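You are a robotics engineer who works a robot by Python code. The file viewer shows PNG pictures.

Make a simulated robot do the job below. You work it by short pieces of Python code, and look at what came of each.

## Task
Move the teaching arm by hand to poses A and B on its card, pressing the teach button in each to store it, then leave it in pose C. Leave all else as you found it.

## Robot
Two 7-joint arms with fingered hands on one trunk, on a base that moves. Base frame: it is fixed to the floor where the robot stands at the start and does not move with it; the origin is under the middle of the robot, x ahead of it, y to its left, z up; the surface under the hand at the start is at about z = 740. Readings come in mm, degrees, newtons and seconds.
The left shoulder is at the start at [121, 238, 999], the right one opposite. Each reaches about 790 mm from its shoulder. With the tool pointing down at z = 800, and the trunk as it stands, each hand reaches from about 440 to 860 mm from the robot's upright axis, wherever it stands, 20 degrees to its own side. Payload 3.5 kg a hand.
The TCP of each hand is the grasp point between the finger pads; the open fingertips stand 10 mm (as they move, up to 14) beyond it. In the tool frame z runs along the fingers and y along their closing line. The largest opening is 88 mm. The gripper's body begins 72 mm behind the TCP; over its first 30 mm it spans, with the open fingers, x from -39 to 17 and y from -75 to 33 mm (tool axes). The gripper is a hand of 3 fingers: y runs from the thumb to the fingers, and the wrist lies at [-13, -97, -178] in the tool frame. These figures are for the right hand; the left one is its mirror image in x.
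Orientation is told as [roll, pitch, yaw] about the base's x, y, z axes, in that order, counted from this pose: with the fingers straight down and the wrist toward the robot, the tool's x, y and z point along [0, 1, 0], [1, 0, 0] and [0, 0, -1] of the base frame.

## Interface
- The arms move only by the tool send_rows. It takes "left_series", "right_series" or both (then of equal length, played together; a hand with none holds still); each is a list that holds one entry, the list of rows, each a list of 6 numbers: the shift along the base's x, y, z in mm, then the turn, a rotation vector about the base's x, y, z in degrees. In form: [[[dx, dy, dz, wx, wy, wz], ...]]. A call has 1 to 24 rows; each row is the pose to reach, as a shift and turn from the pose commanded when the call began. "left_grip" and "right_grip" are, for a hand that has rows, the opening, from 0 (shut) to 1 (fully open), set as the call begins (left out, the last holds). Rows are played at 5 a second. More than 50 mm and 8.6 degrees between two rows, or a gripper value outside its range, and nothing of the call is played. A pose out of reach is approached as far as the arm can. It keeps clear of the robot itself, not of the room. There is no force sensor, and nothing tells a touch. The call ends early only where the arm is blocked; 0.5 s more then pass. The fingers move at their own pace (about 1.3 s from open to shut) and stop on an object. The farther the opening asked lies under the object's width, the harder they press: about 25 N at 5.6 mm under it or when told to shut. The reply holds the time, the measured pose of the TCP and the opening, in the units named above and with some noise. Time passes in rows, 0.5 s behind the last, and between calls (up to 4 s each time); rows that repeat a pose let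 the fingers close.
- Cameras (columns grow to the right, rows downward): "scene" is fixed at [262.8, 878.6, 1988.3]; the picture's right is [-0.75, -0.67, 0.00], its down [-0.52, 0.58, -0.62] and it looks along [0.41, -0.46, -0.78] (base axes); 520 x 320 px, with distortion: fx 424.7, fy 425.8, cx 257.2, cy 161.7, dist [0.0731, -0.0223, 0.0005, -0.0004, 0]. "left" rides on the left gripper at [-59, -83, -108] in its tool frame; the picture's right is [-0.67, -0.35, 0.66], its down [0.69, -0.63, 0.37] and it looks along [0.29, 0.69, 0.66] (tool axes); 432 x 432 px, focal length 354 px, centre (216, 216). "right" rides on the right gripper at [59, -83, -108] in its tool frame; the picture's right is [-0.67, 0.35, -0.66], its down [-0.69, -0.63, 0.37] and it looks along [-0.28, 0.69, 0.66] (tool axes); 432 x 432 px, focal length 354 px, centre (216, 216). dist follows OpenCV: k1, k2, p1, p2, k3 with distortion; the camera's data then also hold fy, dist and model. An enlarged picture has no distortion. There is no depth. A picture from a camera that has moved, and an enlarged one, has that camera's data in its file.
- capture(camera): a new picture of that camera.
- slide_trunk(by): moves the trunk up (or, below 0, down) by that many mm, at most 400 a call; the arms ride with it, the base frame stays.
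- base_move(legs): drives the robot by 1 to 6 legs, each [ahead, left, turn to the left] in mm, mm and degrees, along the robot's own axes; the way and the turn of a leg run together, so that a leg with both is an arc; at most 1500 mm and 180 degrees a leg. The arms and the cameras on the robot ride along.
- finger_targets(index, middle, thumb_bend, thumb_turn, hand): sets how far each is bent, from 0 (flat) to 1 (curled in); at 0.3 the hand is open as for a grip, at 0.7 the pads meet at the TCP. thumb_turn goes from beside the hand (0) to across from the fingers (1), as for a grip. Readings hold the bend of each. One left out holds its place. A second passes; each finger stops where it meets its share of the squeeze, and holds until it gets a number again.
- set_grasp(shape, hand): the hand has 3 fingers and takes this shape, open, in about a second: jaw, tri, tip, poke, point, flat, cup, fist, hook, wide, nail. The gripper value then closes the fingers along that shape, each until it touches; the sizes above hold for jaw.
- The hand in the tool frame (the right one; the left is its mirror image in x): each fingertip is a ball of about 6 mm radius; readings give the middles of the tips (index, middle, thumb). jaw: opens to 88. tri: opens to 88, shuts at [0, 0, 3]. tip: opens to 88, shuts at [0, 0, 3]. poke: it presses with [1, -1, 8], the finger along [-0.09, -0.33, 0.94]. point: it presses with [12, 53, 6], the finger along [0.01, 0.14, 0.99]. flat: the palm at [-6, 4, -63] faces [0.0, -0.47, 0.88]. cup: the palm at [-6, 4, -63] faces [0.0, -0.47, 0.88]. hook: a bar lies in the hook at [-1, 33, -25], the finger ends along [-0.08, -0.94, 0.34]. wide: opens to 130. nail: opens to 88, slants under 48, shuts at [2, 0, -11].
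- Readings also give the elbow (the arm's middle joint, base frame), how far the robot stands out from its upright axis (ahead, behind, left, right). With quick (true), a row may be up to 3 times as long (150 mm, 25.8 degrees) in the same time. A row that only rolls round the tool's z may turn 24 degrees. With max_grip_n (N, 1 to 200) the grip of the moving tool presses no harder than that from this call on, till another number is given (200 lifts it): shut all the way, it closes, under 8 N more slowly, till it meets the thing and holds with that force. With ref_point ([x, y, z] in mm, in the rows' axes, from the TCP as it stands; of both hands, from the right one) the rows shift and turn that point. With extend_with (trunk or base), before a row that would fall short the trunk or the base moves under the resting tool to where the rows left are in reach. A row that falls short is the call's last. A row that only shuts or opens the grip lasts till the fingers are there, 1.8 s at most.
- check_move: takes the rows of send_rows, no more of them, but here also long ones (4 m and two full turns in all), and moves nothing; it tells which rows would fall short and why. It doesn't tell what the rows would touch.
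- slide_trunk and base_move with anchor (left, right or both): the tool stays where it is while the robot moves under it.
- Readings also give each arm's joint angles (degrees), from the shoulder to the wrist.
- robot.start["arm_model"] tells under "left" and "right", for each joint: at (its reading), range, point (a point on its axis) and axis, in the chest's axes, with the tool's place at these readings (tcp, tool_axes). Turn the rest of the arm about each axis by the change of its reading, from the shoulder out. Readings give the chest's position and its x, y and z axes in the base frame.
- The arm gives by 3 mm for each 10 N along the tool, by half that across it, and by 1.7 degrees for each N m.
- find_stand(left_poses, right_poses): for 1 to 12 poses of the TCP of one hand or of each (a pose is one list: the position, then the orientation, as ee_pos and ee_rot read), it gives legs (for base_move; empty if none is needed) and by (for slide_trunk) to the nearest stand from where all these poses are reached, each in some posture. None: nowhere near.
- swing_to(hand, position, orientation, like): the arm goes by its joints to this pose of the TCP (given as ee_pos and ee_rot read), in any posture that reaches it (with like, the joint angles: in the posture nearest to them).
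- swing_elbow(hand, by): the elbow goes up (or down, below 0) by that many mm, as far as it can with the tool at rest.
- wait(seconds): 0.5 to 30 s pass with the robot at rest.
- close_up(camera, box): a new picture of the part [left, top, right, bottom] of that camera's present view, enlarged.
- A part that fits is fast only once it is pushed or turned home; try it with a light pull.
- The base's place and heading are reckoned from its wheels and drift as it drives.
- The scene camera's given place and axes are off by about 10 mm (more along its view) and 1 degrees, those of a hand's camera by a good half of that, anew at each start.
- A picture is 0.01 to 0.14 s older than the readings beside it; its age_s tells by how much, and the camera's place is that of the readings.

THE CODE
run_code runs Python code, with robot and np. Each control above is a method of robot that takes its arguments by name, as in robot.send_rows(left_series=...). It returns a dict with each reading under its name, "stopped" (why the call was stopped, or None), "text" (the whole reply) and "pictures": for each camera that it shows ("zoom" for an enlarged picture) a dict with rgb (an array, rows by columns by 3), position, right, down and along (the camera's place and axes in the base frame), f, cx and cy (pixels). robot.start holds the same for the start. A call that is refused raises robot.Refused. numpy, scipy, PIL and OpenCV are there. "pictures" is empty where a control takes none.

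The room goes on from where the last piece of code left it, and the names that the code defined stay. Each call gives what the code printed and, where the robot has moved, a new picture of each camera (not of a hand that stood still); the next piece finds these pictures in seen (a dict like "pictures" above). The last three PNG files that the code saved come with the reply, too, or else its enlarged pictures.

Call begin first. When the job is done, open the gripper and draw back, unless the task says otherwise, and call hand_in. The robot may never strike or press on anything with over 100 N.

Request:
begin()

```text
The code runs in /workdir/runs/start0.
time: 0.0
left_ee_pos: [471.1, 305.7, 959.6]
left_ee_rot: [-0.1, 0.0, 0.0]
left_grip_width: 87.8
left_shape: jaw
left_bend: [0.3, 0.3, 0.3, 0.97]
left_fingertips: [[-5.1, 48.8, 1.9], [9.2, 49.2, 2.6], [-0.1, -50.4, 1.7]]
left_joint angles: [48.2, 115.8, -8.8, 131.1, 113.8, -76.4, 75.1]
left_elbow: [155.1, 510.1, 1132.3]
right_ee_pos: [556.4, -61.1, 951.0]
right_ee_rot: [0.0, 0.1, 0.0]
right_grip_width: 87.4
right_shape: jaw
right_bend: [0.3, 0.3, 0.3, 0.97]
right_fingertips: [[4.8, 48.7, 2.2], [-8.8, 50.0, 3.1], [0.8, -50.7, 1.0]]
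right_joint angles: [130.4, 57.8, -88.1, 111.8, -129.7, 92.4, -122.1]
right_elbow: [374.4, -349.3, 1156.7]
trunk travel left (down, up): [-100.0, 355.0]
robot x, y, heading: [-3.0, 1.4, -0.1]
stands out: [621.0, 241.0, 587.0, 412.0]
chest position: [72.9, 1.2, 1008.8]
chest axes: [[0.9449, -0.0003, -0.3275], [0.0, 1.0, -0.0009], [0.3275, 0.0009, 0.9449]]
at 0 s; pictures: scene, right, left
```

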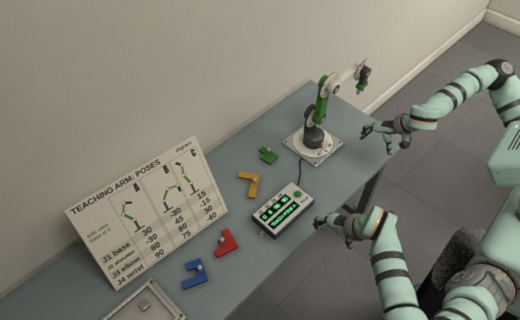

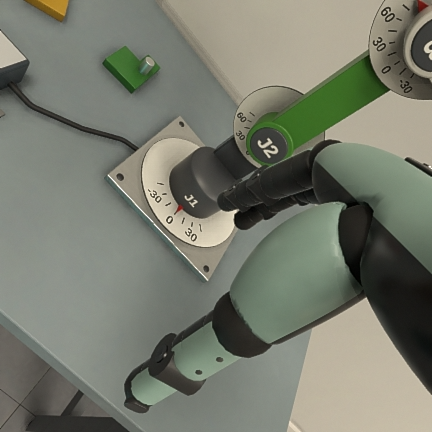

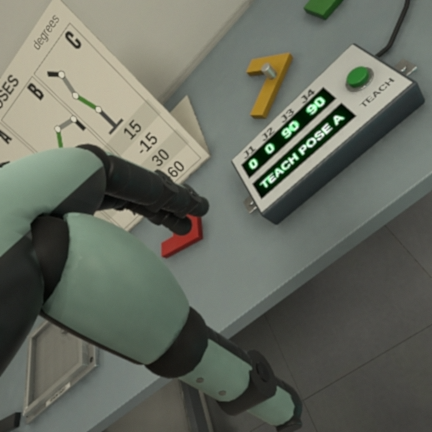

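```python
from PIL import Image
import cv2, json
def save(p,name):
    Image.fromarray(p['rgb']).save(name)
r=robot.close_up(camera='scene',box=[55,125,235,295]); save(r['pictures']['zoom'],'z1.png')
r=robot.close_up(camera='scene',box=[270,45,400,175]); save(r['pictures']['zoom'],'z2.png'); zs=r['pictures']['zoom']
r=robot.close_up(camera='scene',box=[230,160,330,260]); save(r['pictures']['zoom'],'z3.png')
print(r['text'])
print({k:(v if k!='rgb' else v.shape) for k,v in r['pictures']['zoom'].items()})
print(robot.start.keys())
print(robot.start['arm_model'])
for c,p in robot.start['pictures'].items(): print(c,{k:(v if k!='rgb' else v.shape) for k,v in p.items()})
```

```text
3.23 times; it has an f, cx and cy of its own
{'position': array([ 262.8,  878.6, 1988.3]), 'right': array([-0.7457, -0.6663,  0.    ]), 'down': array([-0.5225,  0.5847, -0.6205]), 'along': array([ 0.4135, -0.4627, -0.7842]), 'f': 1372.1, 'cx': 186.4, 'cy': 5.4, 'age_s': 0.048, 'rgb': (321, 520, 3)}
dict_keys(['stopped', 'text', 'time', 'left_ee_pos', 'left_ee_rot', 'left_grip_width', 'left_shape', 'left_bend', 'left_fingertips', 'left_joint angles', 'left_elbow', 'right_ee_pos', 'right_ee_rot', 'right_grip_width', 'right_shape', 'right_bend', 'right_fingertips', 'right_joint angles', 'right_elbow', 'trunk travel left (down, up)', 'robot x, y, heading', 'stands out', 'chest position', 'chest axes', 'pictures', 'arm_model'])
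{'left': {'at': [48.23, 115.76, -8.82, 131.1, 113.8, -76.44, 75.09], 'range': [[-66.0, 170.0], [-23.0, 147.0], [-147.0, 147.0], [2.0, 144.0], [-164.0, 164.0], [-164.0, 164.0], [-172.0, 172.0]], 'point': [[35.5, 172.1, 0.3], [50.3, 237.5, 6.8], [40.1, 320.2, 41.8], [38.5, 508.2, 141.3], [110.4, 458.5, 180.7], [237.5, 317.2, 221.6], [283.2, 317.3, 191.1]], 'axis': [[0.0015, -0.9551, -0.2963], [0.6633, -0.2208, 0.715], [0.113, -0.915, -0.3874], [0.6294, 0.3676, -0.6847], [-0.6536, 0.7269, -0.2105], [-0.8799, -0.2244, -0.4189], [-0.8321, -0.0015, 0.5546]], 'slides': [False, False, False, False, False, False, False], 'tcp': [387.7, 304.8, 85.8], 'tool_axes': [[-0.0018, 1.0, 0.0001], [0.9437, 0.0017, 0.3308], [0.3307, 0.0006, -0.9437]]}, 'right': {'at': [130.41, 57.76, -88.1, 111.8, -129.7, 92.38, -122.09], 'range': [[-66.0, 170.0], [-23.0, 147.0], [-147.0, 147.0], [2.0, 144.0], [-164.0, 164.0], [-164.0, 164.0], [-172.0, 172.0]], 'point': [[35.6, -173.9, 0.0], [50.6, -231.6, 31.4], [102.7, -274.7, 91.5], [237.7, -350.3, 237.5], [278.7, -264.9, 252.3], [322.4, -75.8, 241.4], [368.2, -75.7, 210.8]], 'axis': [[-0.0009, -0.9556, 0.2947], [0.6514, -0.2242, -0.7249], [0.5757, -0.4762, 0.6646], [-0.6674, 0.1958, 0.7185], [0.2247, 0.9728, -0.0564], [0.0085, 0.4607, -0.8875], [0.8318, 0.0008, -0.5552]], 'slides': [False, False, False, False, False, False, False], 'tcp': [472.6, -62.9, 105.5], 'tool_axes': [[-0.0005, 1.0, 0.0008], [0.9439, 0.0002, 0.3302], [0.3302, 0.0009, -0.9439]]}}
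scene {'position': array([ 262.8,  878.6, 1988.3]), 'right': array([-0.7457, -0.6663,  0.    ]), 'down': array([-0.5225,  0.5847, -0.6205]), 'along': array([ 0.4135, -0.4627, -0.7842]), 'f': 424.7, 'cx': 257.2, 'cy': 161.7, 'fy': 425.8, 'dist': array([ 0.0731, -0.0223,  0.0005, -0.0004,  0.    ]), 'model': 'radial', 'age_s': 0.048, 'rgb': (320, 520, 3)}
right {'position': array([ 472.4,   -2.3, 1057.3]), 'right': array([ 0.3491, -0.6699,  0.6553]), 'down': array([-0.6299, -0.6855, -0.3651]), 'along': array([ 0.6938, -0.2853, -0.6613]), 'f': 354.0, 'cx': 216.0, 'cy': 216.0, 'age_s': 0.025, 'rgb': (432, 432, 3)}
left {'position': array([ 387.8,  247.2, 1068.2]), 'right': array([-0.3463, -0.6711, -0.6554]), 'down': array([-0.6309,  0.6837, -0.3668]), 'along': array([ 0.6943,  0.2865, -0.6602]), 'f': 354.0, 'cx': 216.0, 'cy': 216.0, 'age_s': 0.026, 'rgb': (432, 432, 3)}
at 0 s; pictures: z1.png, z2.png, z3.png
```

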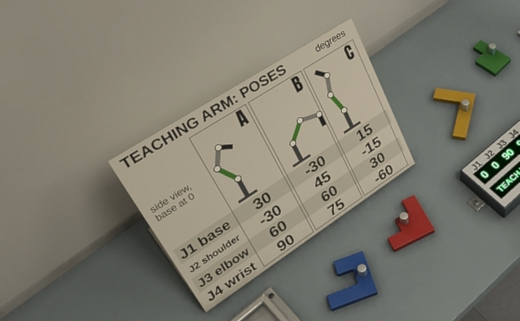

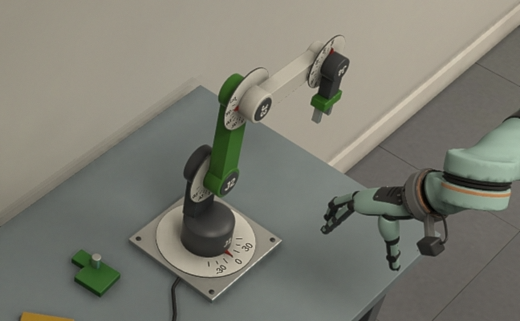

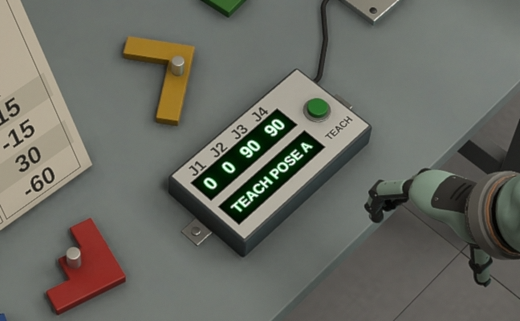

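```python
def zoom(cam,box,name,scale=2):
    r=robot.close_up(camera=cam,box=box); p=r['pictures']['zoom']
    im=Image.fromarray(p['rgb']); 
    if scale!=1: im=im.resize((im.width*scale,im.height*scale),Image.LANCZOS)
    im.save(name); return p
p=zoom('scene',[130,190,230,270],'z1.png')
zs2=zoom('scene',[290,50,385,115],'z2.png')
zs3=zoom('scene',[275,100,360,170],'z3.png')
for p in (zs,zs2,zs3): print({k:(v if k!='rgb' else v.shape) for k,v in p.items()})
```

```text
{'position': array([ 262.8,  878.6, 1988.3]), 'right': array([-0.7457, -0.6663,  0.    ]), 'down': array([-0.5225,  0.5847, -0.6205]), 'along': array([ 0.4135, -0.4627, -0.7842]), 'f': 1056.0, 'cx': 67.8, 'cy': 287.9, 'age_s': 0.048, 'rgb': (321, 520, 3)}
{'position': array([ 262.8,  878.6, 1988.3]), 'right': array([-0.7457, -0.6663,  0.    ]), 'down': array([-0.5225,  0.5847, -0.6205]), 'along': array([ 0.4135, -0.4627, -0.7842]), 'f': 2112.0, 'cx': -136.8, 'cy': 551.1, 'age_s': 0.048, 'rgb': (321, 520, 3)}
{'position': array([ 262.8,  878.6, 1988.3]), 'right': array([-0.7457, -0.6663,  0.    ]), 'down': array([-0.5225,  0.5847, -0.6205]), 'along': array([ 0.4135, -0.4627, -0.7842]), 'f': 1953.9, 'cx': -16.5, 'cy': 282.8, 'age_s': 0.048, 'rgb': (321, 520, 3)}
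at 0 s; pictures: z1.png, z2.png, z3.png
```

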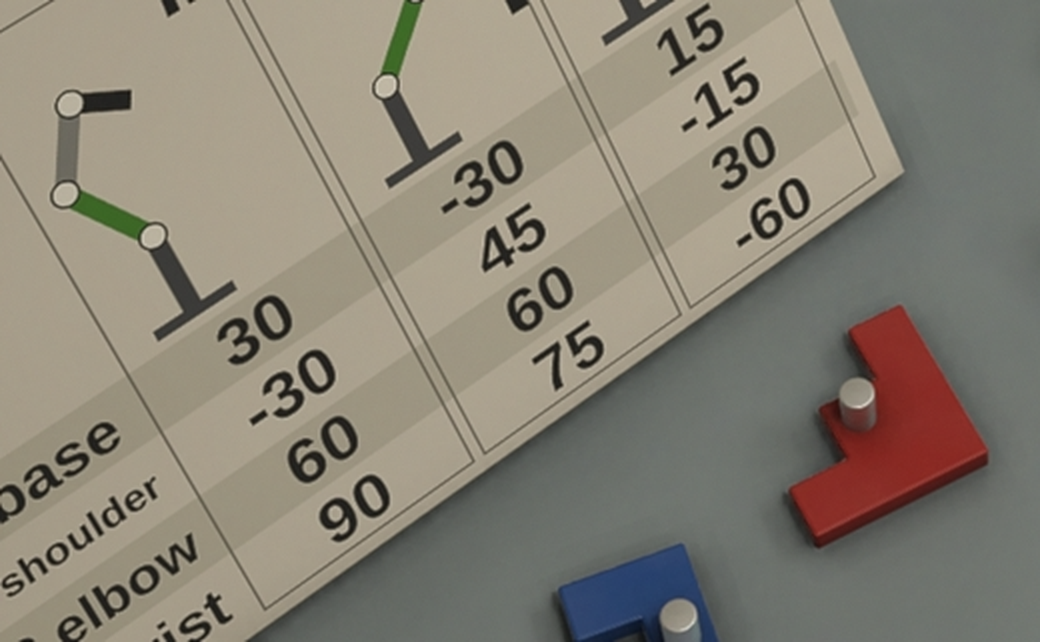

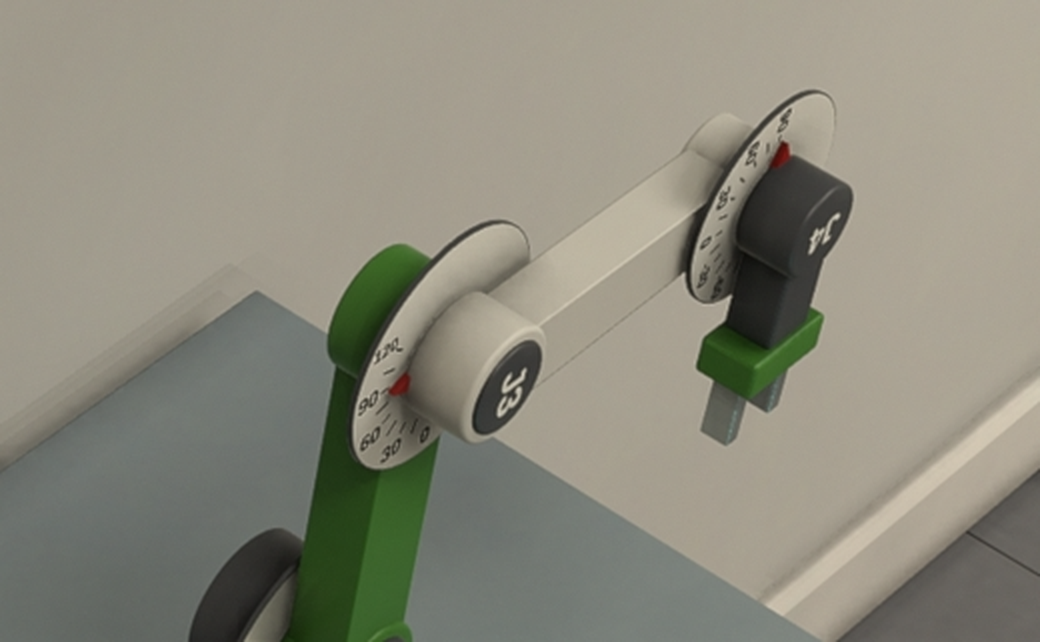

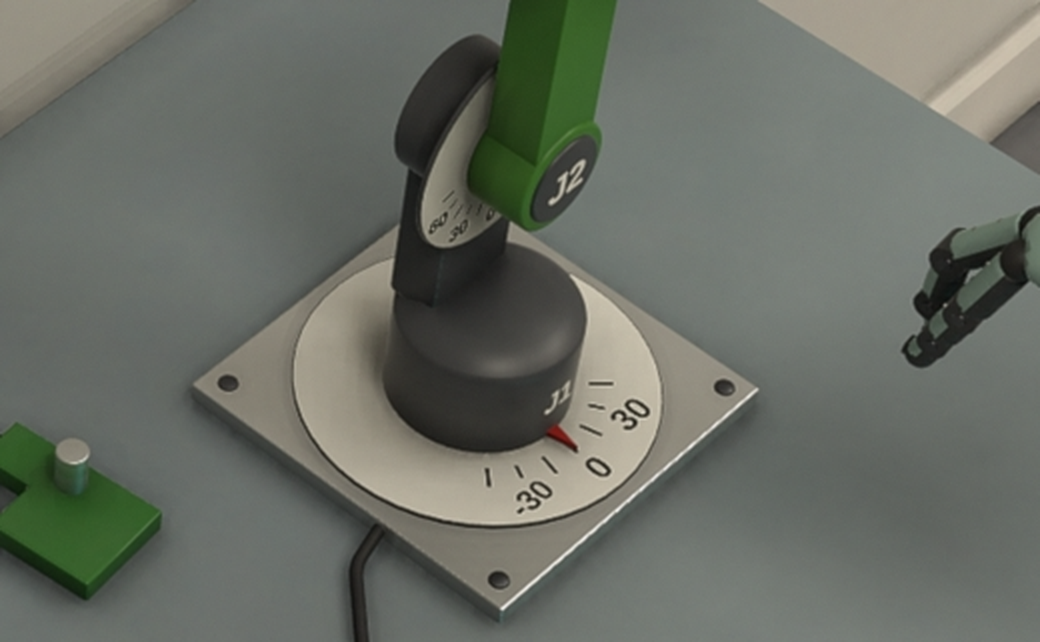

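```python
from scipy.spatial.transform import Rotation as Rot
def ray(p,u,v,s=1):
    u=(u+0.5)/s-0.5; v=(v+0.5)/s-0.5
    x=(u-p['cx'])/p['f']; y=(v-p['cy'])/p.get('fy',p['f'])
    if 'dist' in p and p['dist'] is not None:
        xy=cv2.undistortPoints(np.array([[[x,y]]],float),np.eye(3),np.array(p['dist']))[0,0]; x,y=xy
    d=np.array(p['along'])+x*np.array(p['right'])+y*np.array(p['down'])
    return np.array(p['position'],float), d/np.linalg.norm(d)
def onplane(p,u,v,val,ax=2,s=1):
    o,d=ray(p,u,v,s); return o+d*(val-o[ax])/d[ax]
def tri(rays):
    A=np.zeros((3,3));b=np.zeros(3)
    for o,d in rays:
        M=np.eye(3)-np.outer(d,d);A+=M;b+=M@o
    X=np.linalg.solve(A,b)
    return X,[round(float(np.linalg.norm(np.cross(X-o,d))),1) for o,d in rays]
def proj(p,X,s=1):
    d=np.array(X,float)-p['position']; z=d@p['along']
    x=d@p['right']/z; y=d@p['down']/z
    if 'dist' in p:
        k=p['dist']; r2=x*x+y*y; g=1+k[0]*r2+k[1]*r2*r2; x,y=x*g,y*g
    return np.array([(p['cx']+p['f']*x+0.5)*s-0.5,(p['cy']+p.get('fy',p['f'])*y+0.5)*s-0.5])
np.set_printoptions(precision=1,suppress=True)
R0=robot.start['pictures']['right']; L0=robot.start['pictures']['left']; S0=robot.start['pictures']['scene']
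for nm,a,b in [('bolt FL',(499,579),(120,177)),('bolt FR',(724,387),(206,269)),('bolt BL',(228,383),(181,124)),('J2cap',(566,180),(267,148)),('J1ptr',(576,449),(177,214)),('greenknob',(72,452),(150,60))]:
    print(nm,tri([ray(zs3,*a,s=2),ray(R0,*b)]))
print('J3',tri([ray(zs2,508,388,s=2),ray(R0,431,46)]))
zr=zoom('right',[216,0,432,216],'z1.png')
zr2=zoom('right',[90,100,270,280],'z2.png')
zl=zoom('left',[216,30,432,246],'z3.png')
```

```text
bolt FL (array([765.1, -15.5, 710.6]), [2.2, 2.2])
bolt FR (array([ 767.9, -186.9,  687.8]), [1.1, 1.1])
bolt BL (array([918.5, -24. , 714.3]), [0.8, 0.8])
J2cap (array([812.9, -98.5, 858.9]), [3.5, 3.5])
J1ptr (array([ 788.4, -101.4,  705. ]), [1.2, 1.2])
greenknob (array([927.7,  69.4, 743.7]), [0.8, 0.8])
J3 (array([ 775.6,  -90.3, 1032.7]), [3.9, 3.9])
at 0 s; pictures: z1.png, z2.png, z3.png
```

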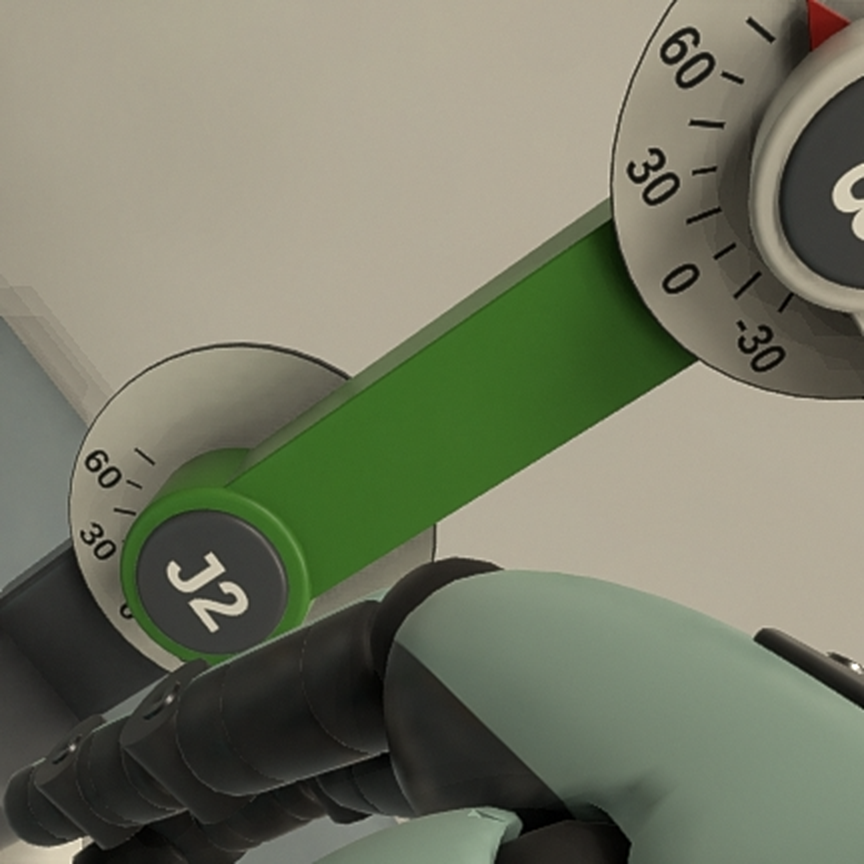

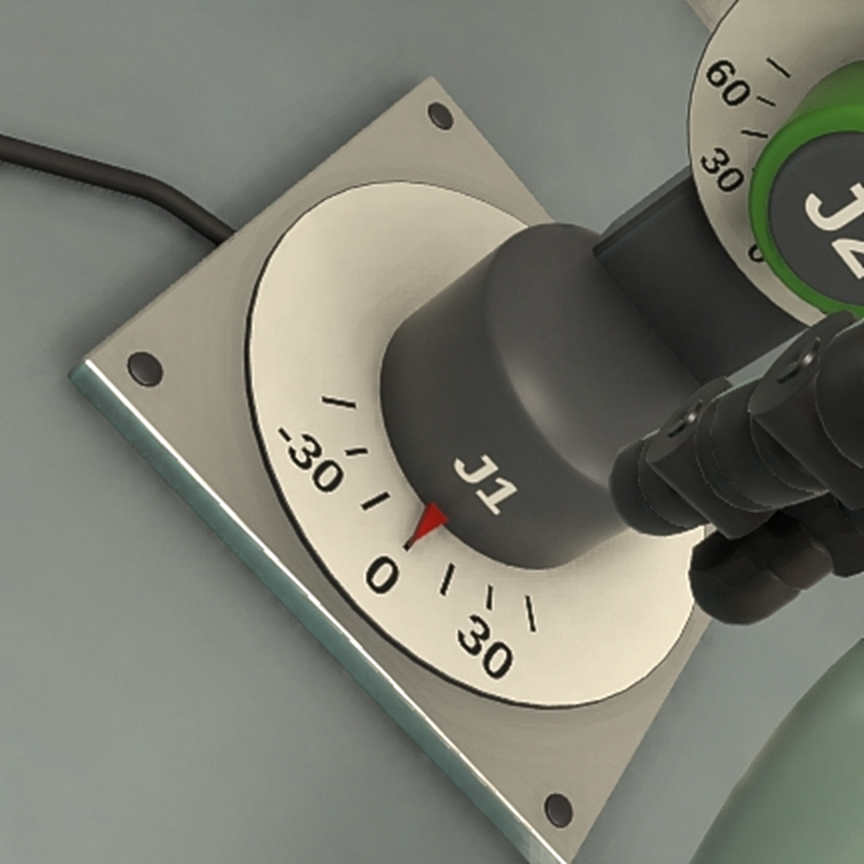

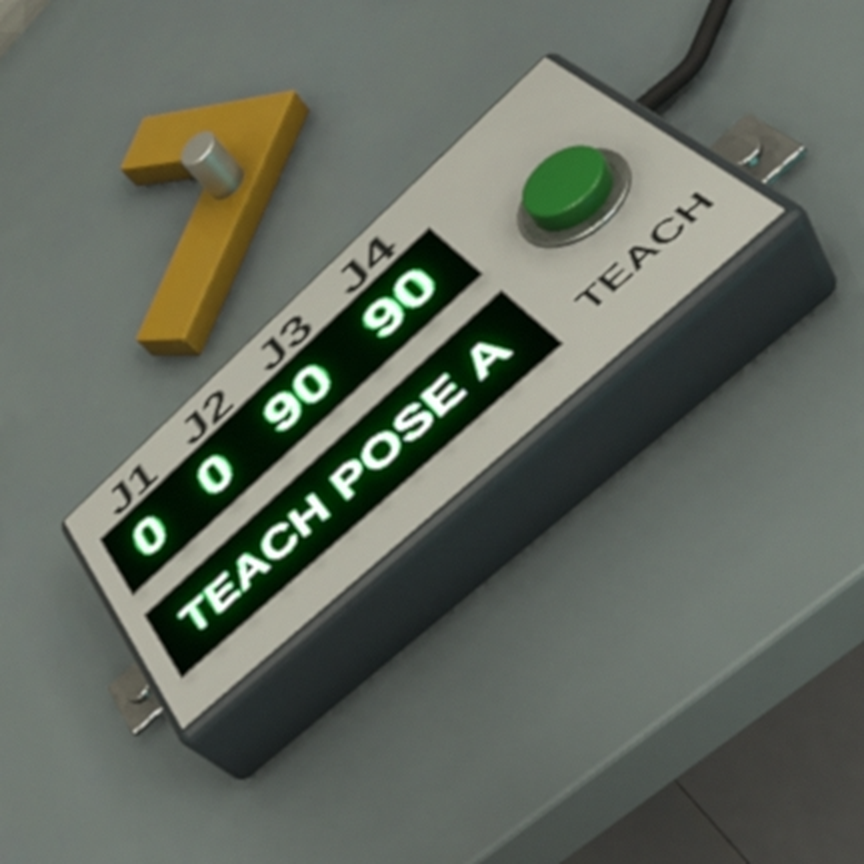

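```python
RB=np.array([[0,1,0],[1,0,0],[0,0,-1]],float).T
def e2R(e): return Rot.from_euler('xyz',e,degrees=True).as_matrix()@RB
def R2e(R): return Rot.from_matrix(R@RB.T).as_euler('xyz',degrees=True)
def rv(v): return Rot.from_rotvec(np.array(v,float),degrees=True).as_matrix()
ST={'r':robot.start}
CMD={h:(np.array(robot.start[h+'_ee_pos'],float),e2R(robot.start[h+'_ee_rot'])) for h in('left','right')}
def meas(h,r=None):
    r=r or ST['r']; return np.array(r[h+'_ee_pos'],float),e2R(r[h+'_ee_rot'])
def sync(h): CMD[h]=meas(h)
def rep(r,h):
    ST['r']=r
    p,R=meas(h); dp=p-CMD[h][0]; dr=Rot.from_matrix(R@CMD[h][1].T).as_rotvec(degrees=True)
    print(h,'t',r['time'],'pos',p,'rot',np.array(r[h+'_ee_rot']),'w',r[h+'_grip_width'],'err',dp,dr,'stop',r['stopped'])
    print('   q',r[h+'_joint angles'],'elb',r[h+'_elbow'])
def interp(a,b,smm=35,sdeg=6):
    v=Rot.from_matrix(b[1]@a[1].T).as_rotvec(degrees=True)
    n=int(max(1,np.ceil(np.linalg.norm(b[0]-a[0])/smm),np.ceil(np.linalg.norm(v)/sdeg)))
    return [(a[0]+(b[0]-a[0])*k/n, rv(v*k/n)@a[1]) for k in range(1,n+1)]
def torows(h,poses):
    p0,R0_=CMD[h]
    return [[float(x) for x in np.r_[p-p0,Rot.from_matrix(R@R0_.T).as_rotvec(degrees=True)]] for p,R in poses]
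def play(h,poses,grip=None,verbose=True,**kw):
    for i in range(0,len(poses),24):
        ch=poses[i:i+24]
        a={h+'_series':[torows(h,ch)]}
        if grip is not None: a[h+'_grip']=grip
        r=robot.send_rows(**a,**kw); CMD[h]=ch[-1]; ST['r']=r
        if r['stopped']:
            print(r['text']); rep(r,h); sync(h); return r
    if verbose: rep(r,h)
    return r
def goto(h,p,R=None,smm=35,sdeg=6,**kw):
    if R is None: R=CMD[h][1]
    R=np.array(R,float)
    if R.shape==(3,): R=e2R(R)
    return play(h,interp(CMD[h],(np.array(p,float),R),smm,sdeg),**kw)
def check(h,poses):
    r=robot.check_move(**{h+'_series':[torows(h,poses)]}); return r['text']
print(check('right',[(np.array([540,-150,1000.]),e2R([0,-35,0]))]))
print(check('right',[(np.array([540,-250,1050.]),e2R([0,-45,0]))]))
print(check('right',[(np.array([540,-250,1100.]),e2R([0,-30,10]))]))
```

```text
right hand would fall short: row 1 (row 1: joint 5 at its end (1 is at the shoulder); short by 6.0 mm and 2.0 degrees; another posture of the arm reaches the last pose; with extend_with the robot looks for a place from which the rows are in reach)
right fingertips at the last pose, as now bent (base frame): [[581.0, -146.0, 1027.0], [582.0, -160.0, 1027.0], [499.0, -151.0, 971.0]]
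right hand would fall short: row 1 (row 1: joint 4, 5 at its end (1 is at the shoulder); short by 30.0 mm and 7.0 degrees; another posture of the arm reaches the last pose; with extend_with the robot looks for a place from which the rows are in reach)
right fingertips at the last pose, as now bent (base frame): [[575.0, -246.0, 1084.0], [577.0, -260.0, 1084.0], [505.0, -251.0, 1015.0]]
every row is in reach
right fingertips at the last pose, as now bent (base frame): [[581.0, -239.0, 1124.0], [585.0, -252.0, 1123.0], [497.0, -258.0, 1075.0]]
at 0 s; pictures: scene
```

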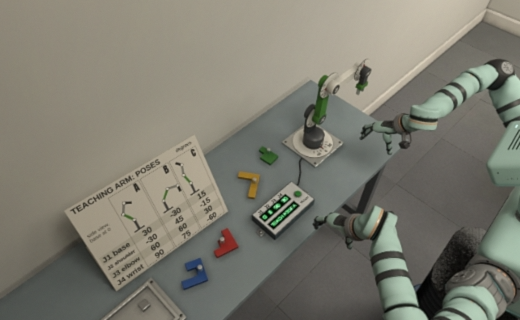

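```python
VIEWS={}
def snap(h,name,fn=None,scale=2):
    r=robot.capture(camera=h); p=r['pictures'][h]; ST['r']=r
    p['tool']=meas(h,r); VIEWS[name]=p
    if fn: Image.fromarray(p['rgb']).resize((p['rgb'].shape[1]*scale,p['rgb'].shape[0]*scale),Image.BICUBIC).save(fn)
    return p
goto('right',[540,-250,1100.],[0,-30,10])
p=snap('right','v1','a1.png'); print(p['position'],p['along'])
```

```text
right t 2.6 pos [ 539.1 -250.9 1102.4] rot [ -0.3 -29.9  10. ] w 87.5 err [-0.9 -0.9  2.4] [-0.3  0.1 -0.1] stop None
   q [132.3, 104.5, -78.1, 128.3, -125.2, 68.1, -142.9] elb [192.3, -505.8, 1128.8]
Traceback (most recent call last):
  File "code5", line 9, in <module>
    p=snap('right','v1','a1.png'); print(p['position'],p['along'])
  File "code5", line 5, in snap
    p['tool']=meas(h,r); VIEWS[name]=p
              ~~~~^^^^^
  File "code4", line 9, in meas
    r=r or ST['r']; return np.array(r[h+'_ee_pos'],float),e2R(r[h+'_ee_rot'])
                                    ~^^^^^^^^^^^^^
KeyError: 'right_ee_pos'
at 3 s; pictures: scene, right
```

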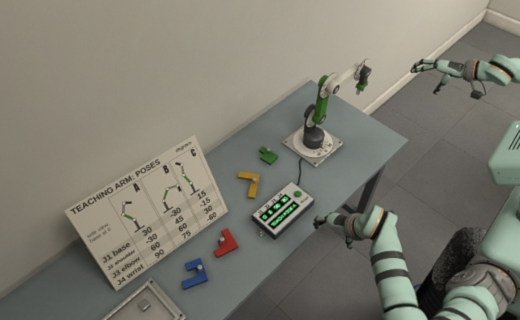

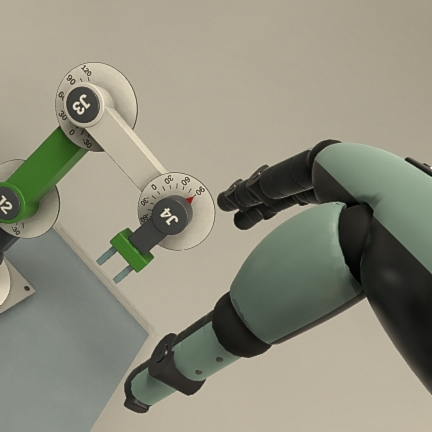

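```python
def snap(h,name,fn=None,scale=2):
    r=robot.capture(camera=h); p=r['pictures'][h]
    VIEWS[name]=p
    if fn: Image.fromarray(p['rgb']).resize((p['rgb'].shape[1]*scale,p['rgb'].shape[0]*scale),Image.BICUBIC).save(fn)
    return p
VIEWS['v0']=R0
p=snap('right','v1','a1.png'); print(p['position'],p['along'])
goto('right',[560,-90,1100.],[0,-15,10])
p=snap('right','v2','a2.png'); print(p['position'],p['along'])
print(check('right',[(np.array([540,-330,1000.]),e2R([0,-15,35]))]))
print(check('right',[(np.array([560,-330,1000.]),e2R([0,-15,25]))]))
```

```text
[ 403.1 -214.2 1153.1] [ 1.  -0.1 -0.2]
right t 4.6 pos [ 561.1  -89.1 1099.9] rot [  0.  -15.2  10.2] w 87.5 err [ 1.1  0.9 -0.1] [ 0.  -0.2  0.2] stop None
   q [140.3, 69.3, -80.7, 110.7, -125.9, 89.3, -139.1] elb [321.4, -392.5, 1194.1]
[ 442.   -51.9 1181.2] [ 0.9 -0.1 -0.5]
right hand would fall short: row 1 (row 1: joint 7 at its end (1 is at the shoulder); short by 85.0 mm and 8.0 degrees; another posture of the arm reaches the last pose; with extend_with the robot looks for a place from which the rows are in reach)
right fingertips at the last pose, as now bent (base frame): [[576.0, -299.0, 1012.0], [585.0, -310.0, 1011.0], [500.0, -359.0, 987.0]]
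right hand would fall short: row 1 (row 1: joint 7 at its end (1 is at the shoulder); short by 45.0 mm and 3.0 degrees; another posture of the arm reaches the last pose; with extend_with the robot looks for a place from which the rows are in reach)
right fingertips at the last pose, as now bent (base frame): [[601.0, -306.0, 1012.0], [608.0, -318.0, 1011.0], [516.0, -351.0, 987.0]]
at 5 s; pictures: scene, right, a1.png, a2.png
```

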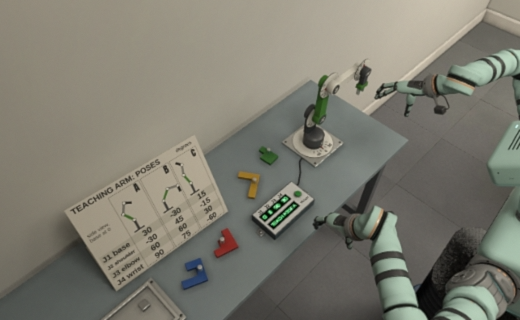

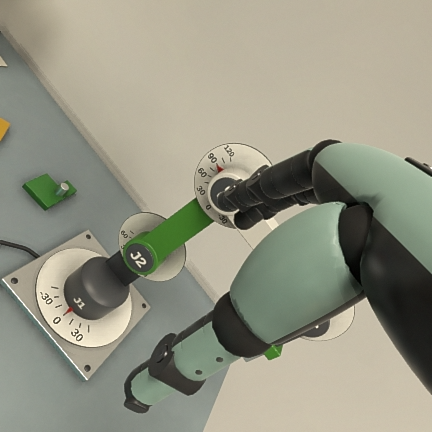

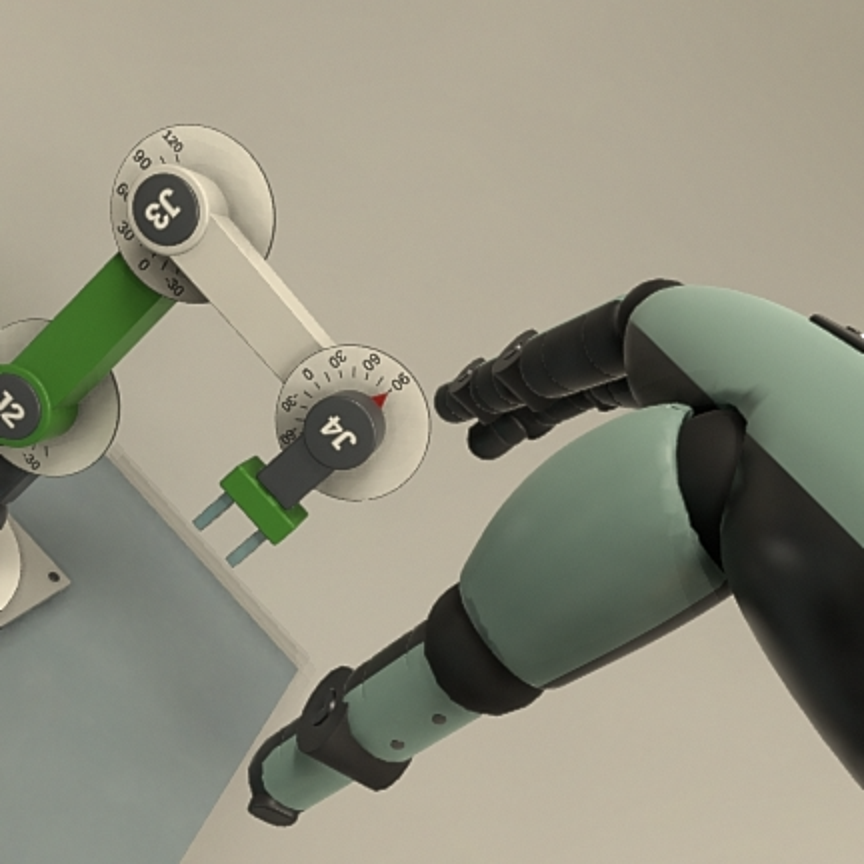

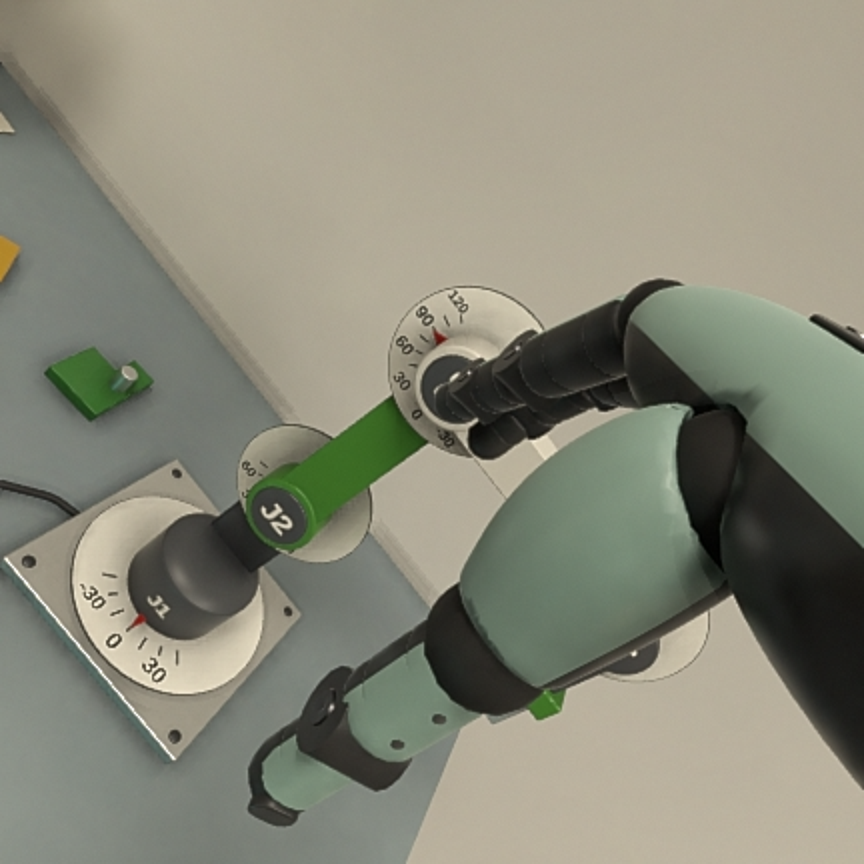

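```python
goto('right',[570,-240,1130.],[0,-10,10])
p=snap('right','v3','a1.png'); print(p['position'],p['along'])
print(check('right',[(np.array([600,-340,1080.]),e2R([0,-15,15]))]))
goto('right',[590,-340,1080.],[0,-15,12])
p=snap('right','v4','a2.png'); print(p['position'],p['along'])
```

```text
right t 6.2 pos [ 569.5 -241.8 1130.7] rot [  0.  -10.1  10. ] w 87.5 err [-0.5 -1.8  0.7] [ 0.  -0.1  0. ] stop None
   q [138.6, 87.4, -79.8, 102.0, -112.8, 90.2, -168.0] elb [262.1, -458.2, 1166.9]
[ 458.7 -201.  1222. ] [ 0.8 -0.1 -0.5]
right hand would fall short: row 1 (row 1: joint 1, 7 at its end (1 is at the shoulder); short by 48.0 mm and 3.0 degrees; another posture of the arm reaches the last pose; with extend_with the robot looks for a place from which the rows are in reach)
right fingertips at the last pose, as now bent (base frame): [[644.0, -324.0, 1092.0], [649.0, -337.0, 1091.0], [553.0, -353.0, 1067.0]]
right t 8.4 pos [ 586.3 -321.1 1089.4] rot [  0.1 -14.1  11.4] w 87.5 err [-3.7 18.9  9.4] [-0.1  0.9 -0.6] stop None
   q [169.3, 97.0, -127.3, 102.9, -97.5, 63.8, -172.1] elb [202.0, -489.0, 1168.1]
[ 468.2 -284.3 1173.7] [ 0.9 -0.1 -0.5]
at 8 s; pictures: scene, right, a1.png, a2.png
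```

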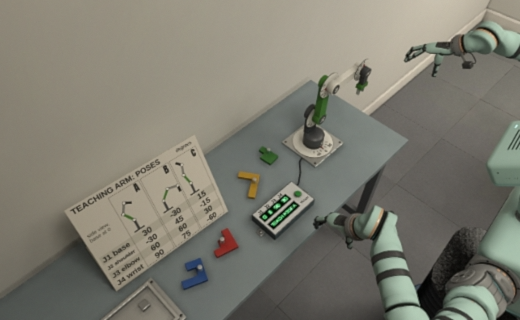

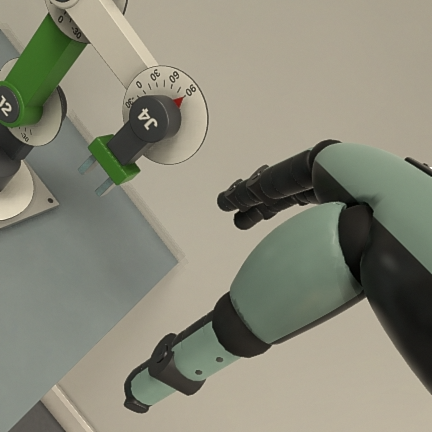

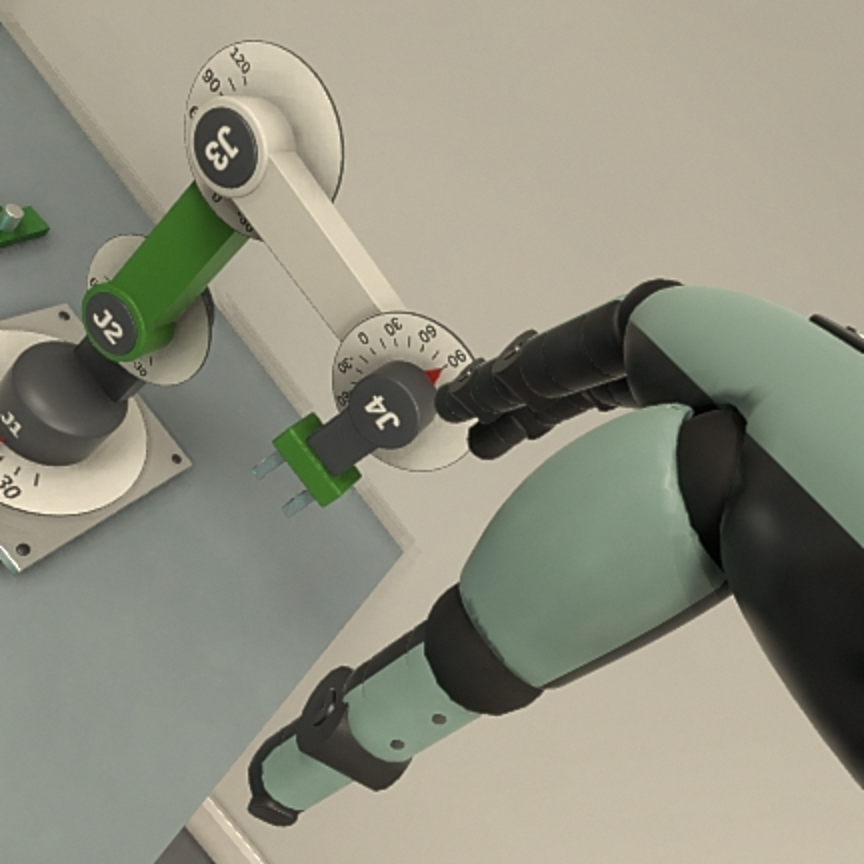

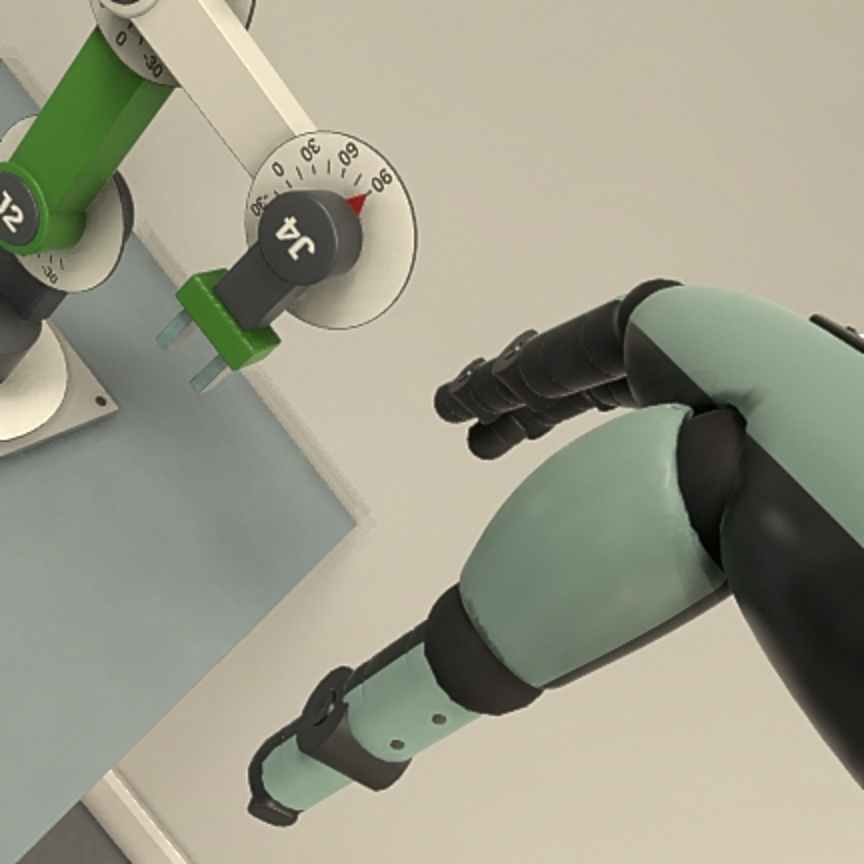

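```python
from scipy.optimize import least_squares
sync('right')
VIEWS.update(zr=zr,zr2=zr2,zs2=zs2,zs3=zs3)
CAMOF={k:'right' for k in ['v0','v1','v2','v3','v4','zr','zr2']}; CAMOF.update(zs2='scene',zs3='scene')
OBS={'zr':{'J2':(213,581)},
'zr2':{'FL':(145,369),'FR':(558,810),'BL':(440,116),'p1':(411,545)},
'v1':{'J3':(164,209),'J4':(339,432),'BR':(54,577),'tc':(297,672),'p4':(388,393)},
'v2':{'J2':(279,519),'FL':(29,561),'FR':(175,737),'BL':(177,474),'BR':(288,611),'p1':(134,630),'gk':(129,373)},
'v3':{'J3':(226,148),'J2':(109,325),'J4':(384,411),'BL':(64,315),'BR':(177,459),'FR':(23,549),'gk':(13,212),'tc':(403,552),'p4':(443,369)},
'v4':{'J4':(297,239),'BR':(101,401),'tc':(357,523),'p4':(367,194)},
'zs3':{'FL':(499,579),'FR':(724,387),'BL':(228,383),'J2':(566,180),'p1':(576,449),'gk':(72,452)},
'zs2':{'J3':(508,388),'J4':(822,232),'tc':(257,292)}}
CORR={'right':np.zeros(6),'left':np.zeros(6),'scene':np.zeros(6)}
def cor(p,cam,c=None):
    c=CORR[cam] if c is None else c
    M=np.array([p['right'],p['down'],p['along']],float).T
    q=dict(p); q['position']=np.array(p['position'])+M@c[:3]
    M=M@rv(c[3:]); q['right'],q['down'],q['along']=M.T; return q
def bundle(extra=None):
    names=sorted({n for o in OBS.values() for n in o})
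    X0=np.array([tri([ray(VIEWS[v],*o[n],s=2) for v,o in OBS.items() if n in o])[0] for n in names])
    cams=['right','left','scene']
    def f(x):
        C={c:x[6*i:6*i+6] for i,c in enumerate(cams)}; X=dict(zip(names,x[18:].reshape(-1,3))); res=[]
        for v,o in OBS.items():
            p=cor(VIEWS[v],CAMOF[v],C[CAMOF[v]])
            sg=max(1.5,p['f']*2*0.0012) 
            for n,uv in o.items(): res+=list((proj(p,X[n],2)-uv)/sg)
        for c in cams: res+=list(C[c]/(np.array([10,10,15,1,1,1.]) if c=='scene' else np.array([4,4,5,.6,.6,.6])))
        zs_=[X[n][2] for n in('FL','FR','BL','BR')]; res+=list((np.array(zs_)-np.mean(zs_))/0.3)
        if extra: res+=list(extra(X))
        return np.array(res)
    s=least_squares(f,np.r_[np.zeros(18),X0.ravel()],loss='soft_l1')
    for i,c in enumerate(cams): CORR[c]=s.x[6*i:6*i+6]; print(c,np.round(CORR[c],2).tolist())
    P=dict(zip(names,s.x[18:].reshape(-1,3)))
    cov=np.linalg.inv(s.jac.T@s.jac); sd=np.sqrt(np.diag(cov))[18:].reshape(-1,3)
    for n,d in zip(names,sd): print(n,P[n],d)
    print('rms',np.sqrt(np.mean(s.fun**2)),'max',np.abs(s.fun).max())
    return P
P=bundle()
```

```text
right [-1.53, -1.84, -3.49, -0.11, -0.34, 0.08]
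left [0.0, 0.0, -0.0, -0.0, -0.0, 0.0]
scene [0.0, -0.53, 5.69, -0.13, 1.01, -0.1]
BL [877.1 -18.3 745.1] [3.2 4.5 4.1]
BR [ 867.7 -164.5  745.1] [3.3 4.7 4.1]
FL [731.2  -8.6 745.1] [2.6 4.2 4.1]
FR [ 720.5 -154.8  745.1] [2.7 4.6 4.1]
J2 [775.9 -85.7 885.4] [2.7 4.2 3.7]
J3 [ 748.4  -84.7 1045.5] [2.6 4.1 3.6]
J4 [ 713.6 -221.4 1045.8] [2.4 3.9 3.5]
gk [891.4  68.8 764.9] [3.6 4.6 4.9]
p1 [749.  -84.5 745.9] [4.6 4.6 5.8]
p4 [ 734.4 -223.6 1071. ] [2.8 3.9 3.7]
tc [1030.5 -385.7  728.7] [5.7 6.1 6.7]
rms 0.49983884431026704 max 2.7393261152264663
at 8 s; pictures: none, as the robot has not moved
```

```python
zz=zoom('right',[60,50,220,210],'z1.png'); VIEWS['v4z']=zz; CAMOF['v4z']='right'
goto('right',[570,-200,1090.],[0,-22,8])
p=snap('right','v5','a1.png'); CAMOF['v5']='right'
pc=cor(p,'right'); u,v=proj(pc,P['J4']+[0,0,-20]); print(u,v)
zz=zoom('right',[int(u-80),int(v-80),int(u+80),int(v+80)],'z2.png'); VIEWS['v5z']=zz; CAMOF['v5z']='right'
```

```text
right t 9.7 pos [ 568.8 -199.1 1091.3] rot [ -0.1 -22.    8.3] w 87.5 err [-1.2  0.9  1.3] [-0.1 -0.   0.3] stop None
   q [151.2, 89.1, -101.4, 119.7, -123.0, 70.3, -137.4] elb [240.5, -465.4, 1178.7]
207.6405276415808 252.8387136747648
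at 10 s; pictures: scene, right, z1.png, a1.png, z2.png
```

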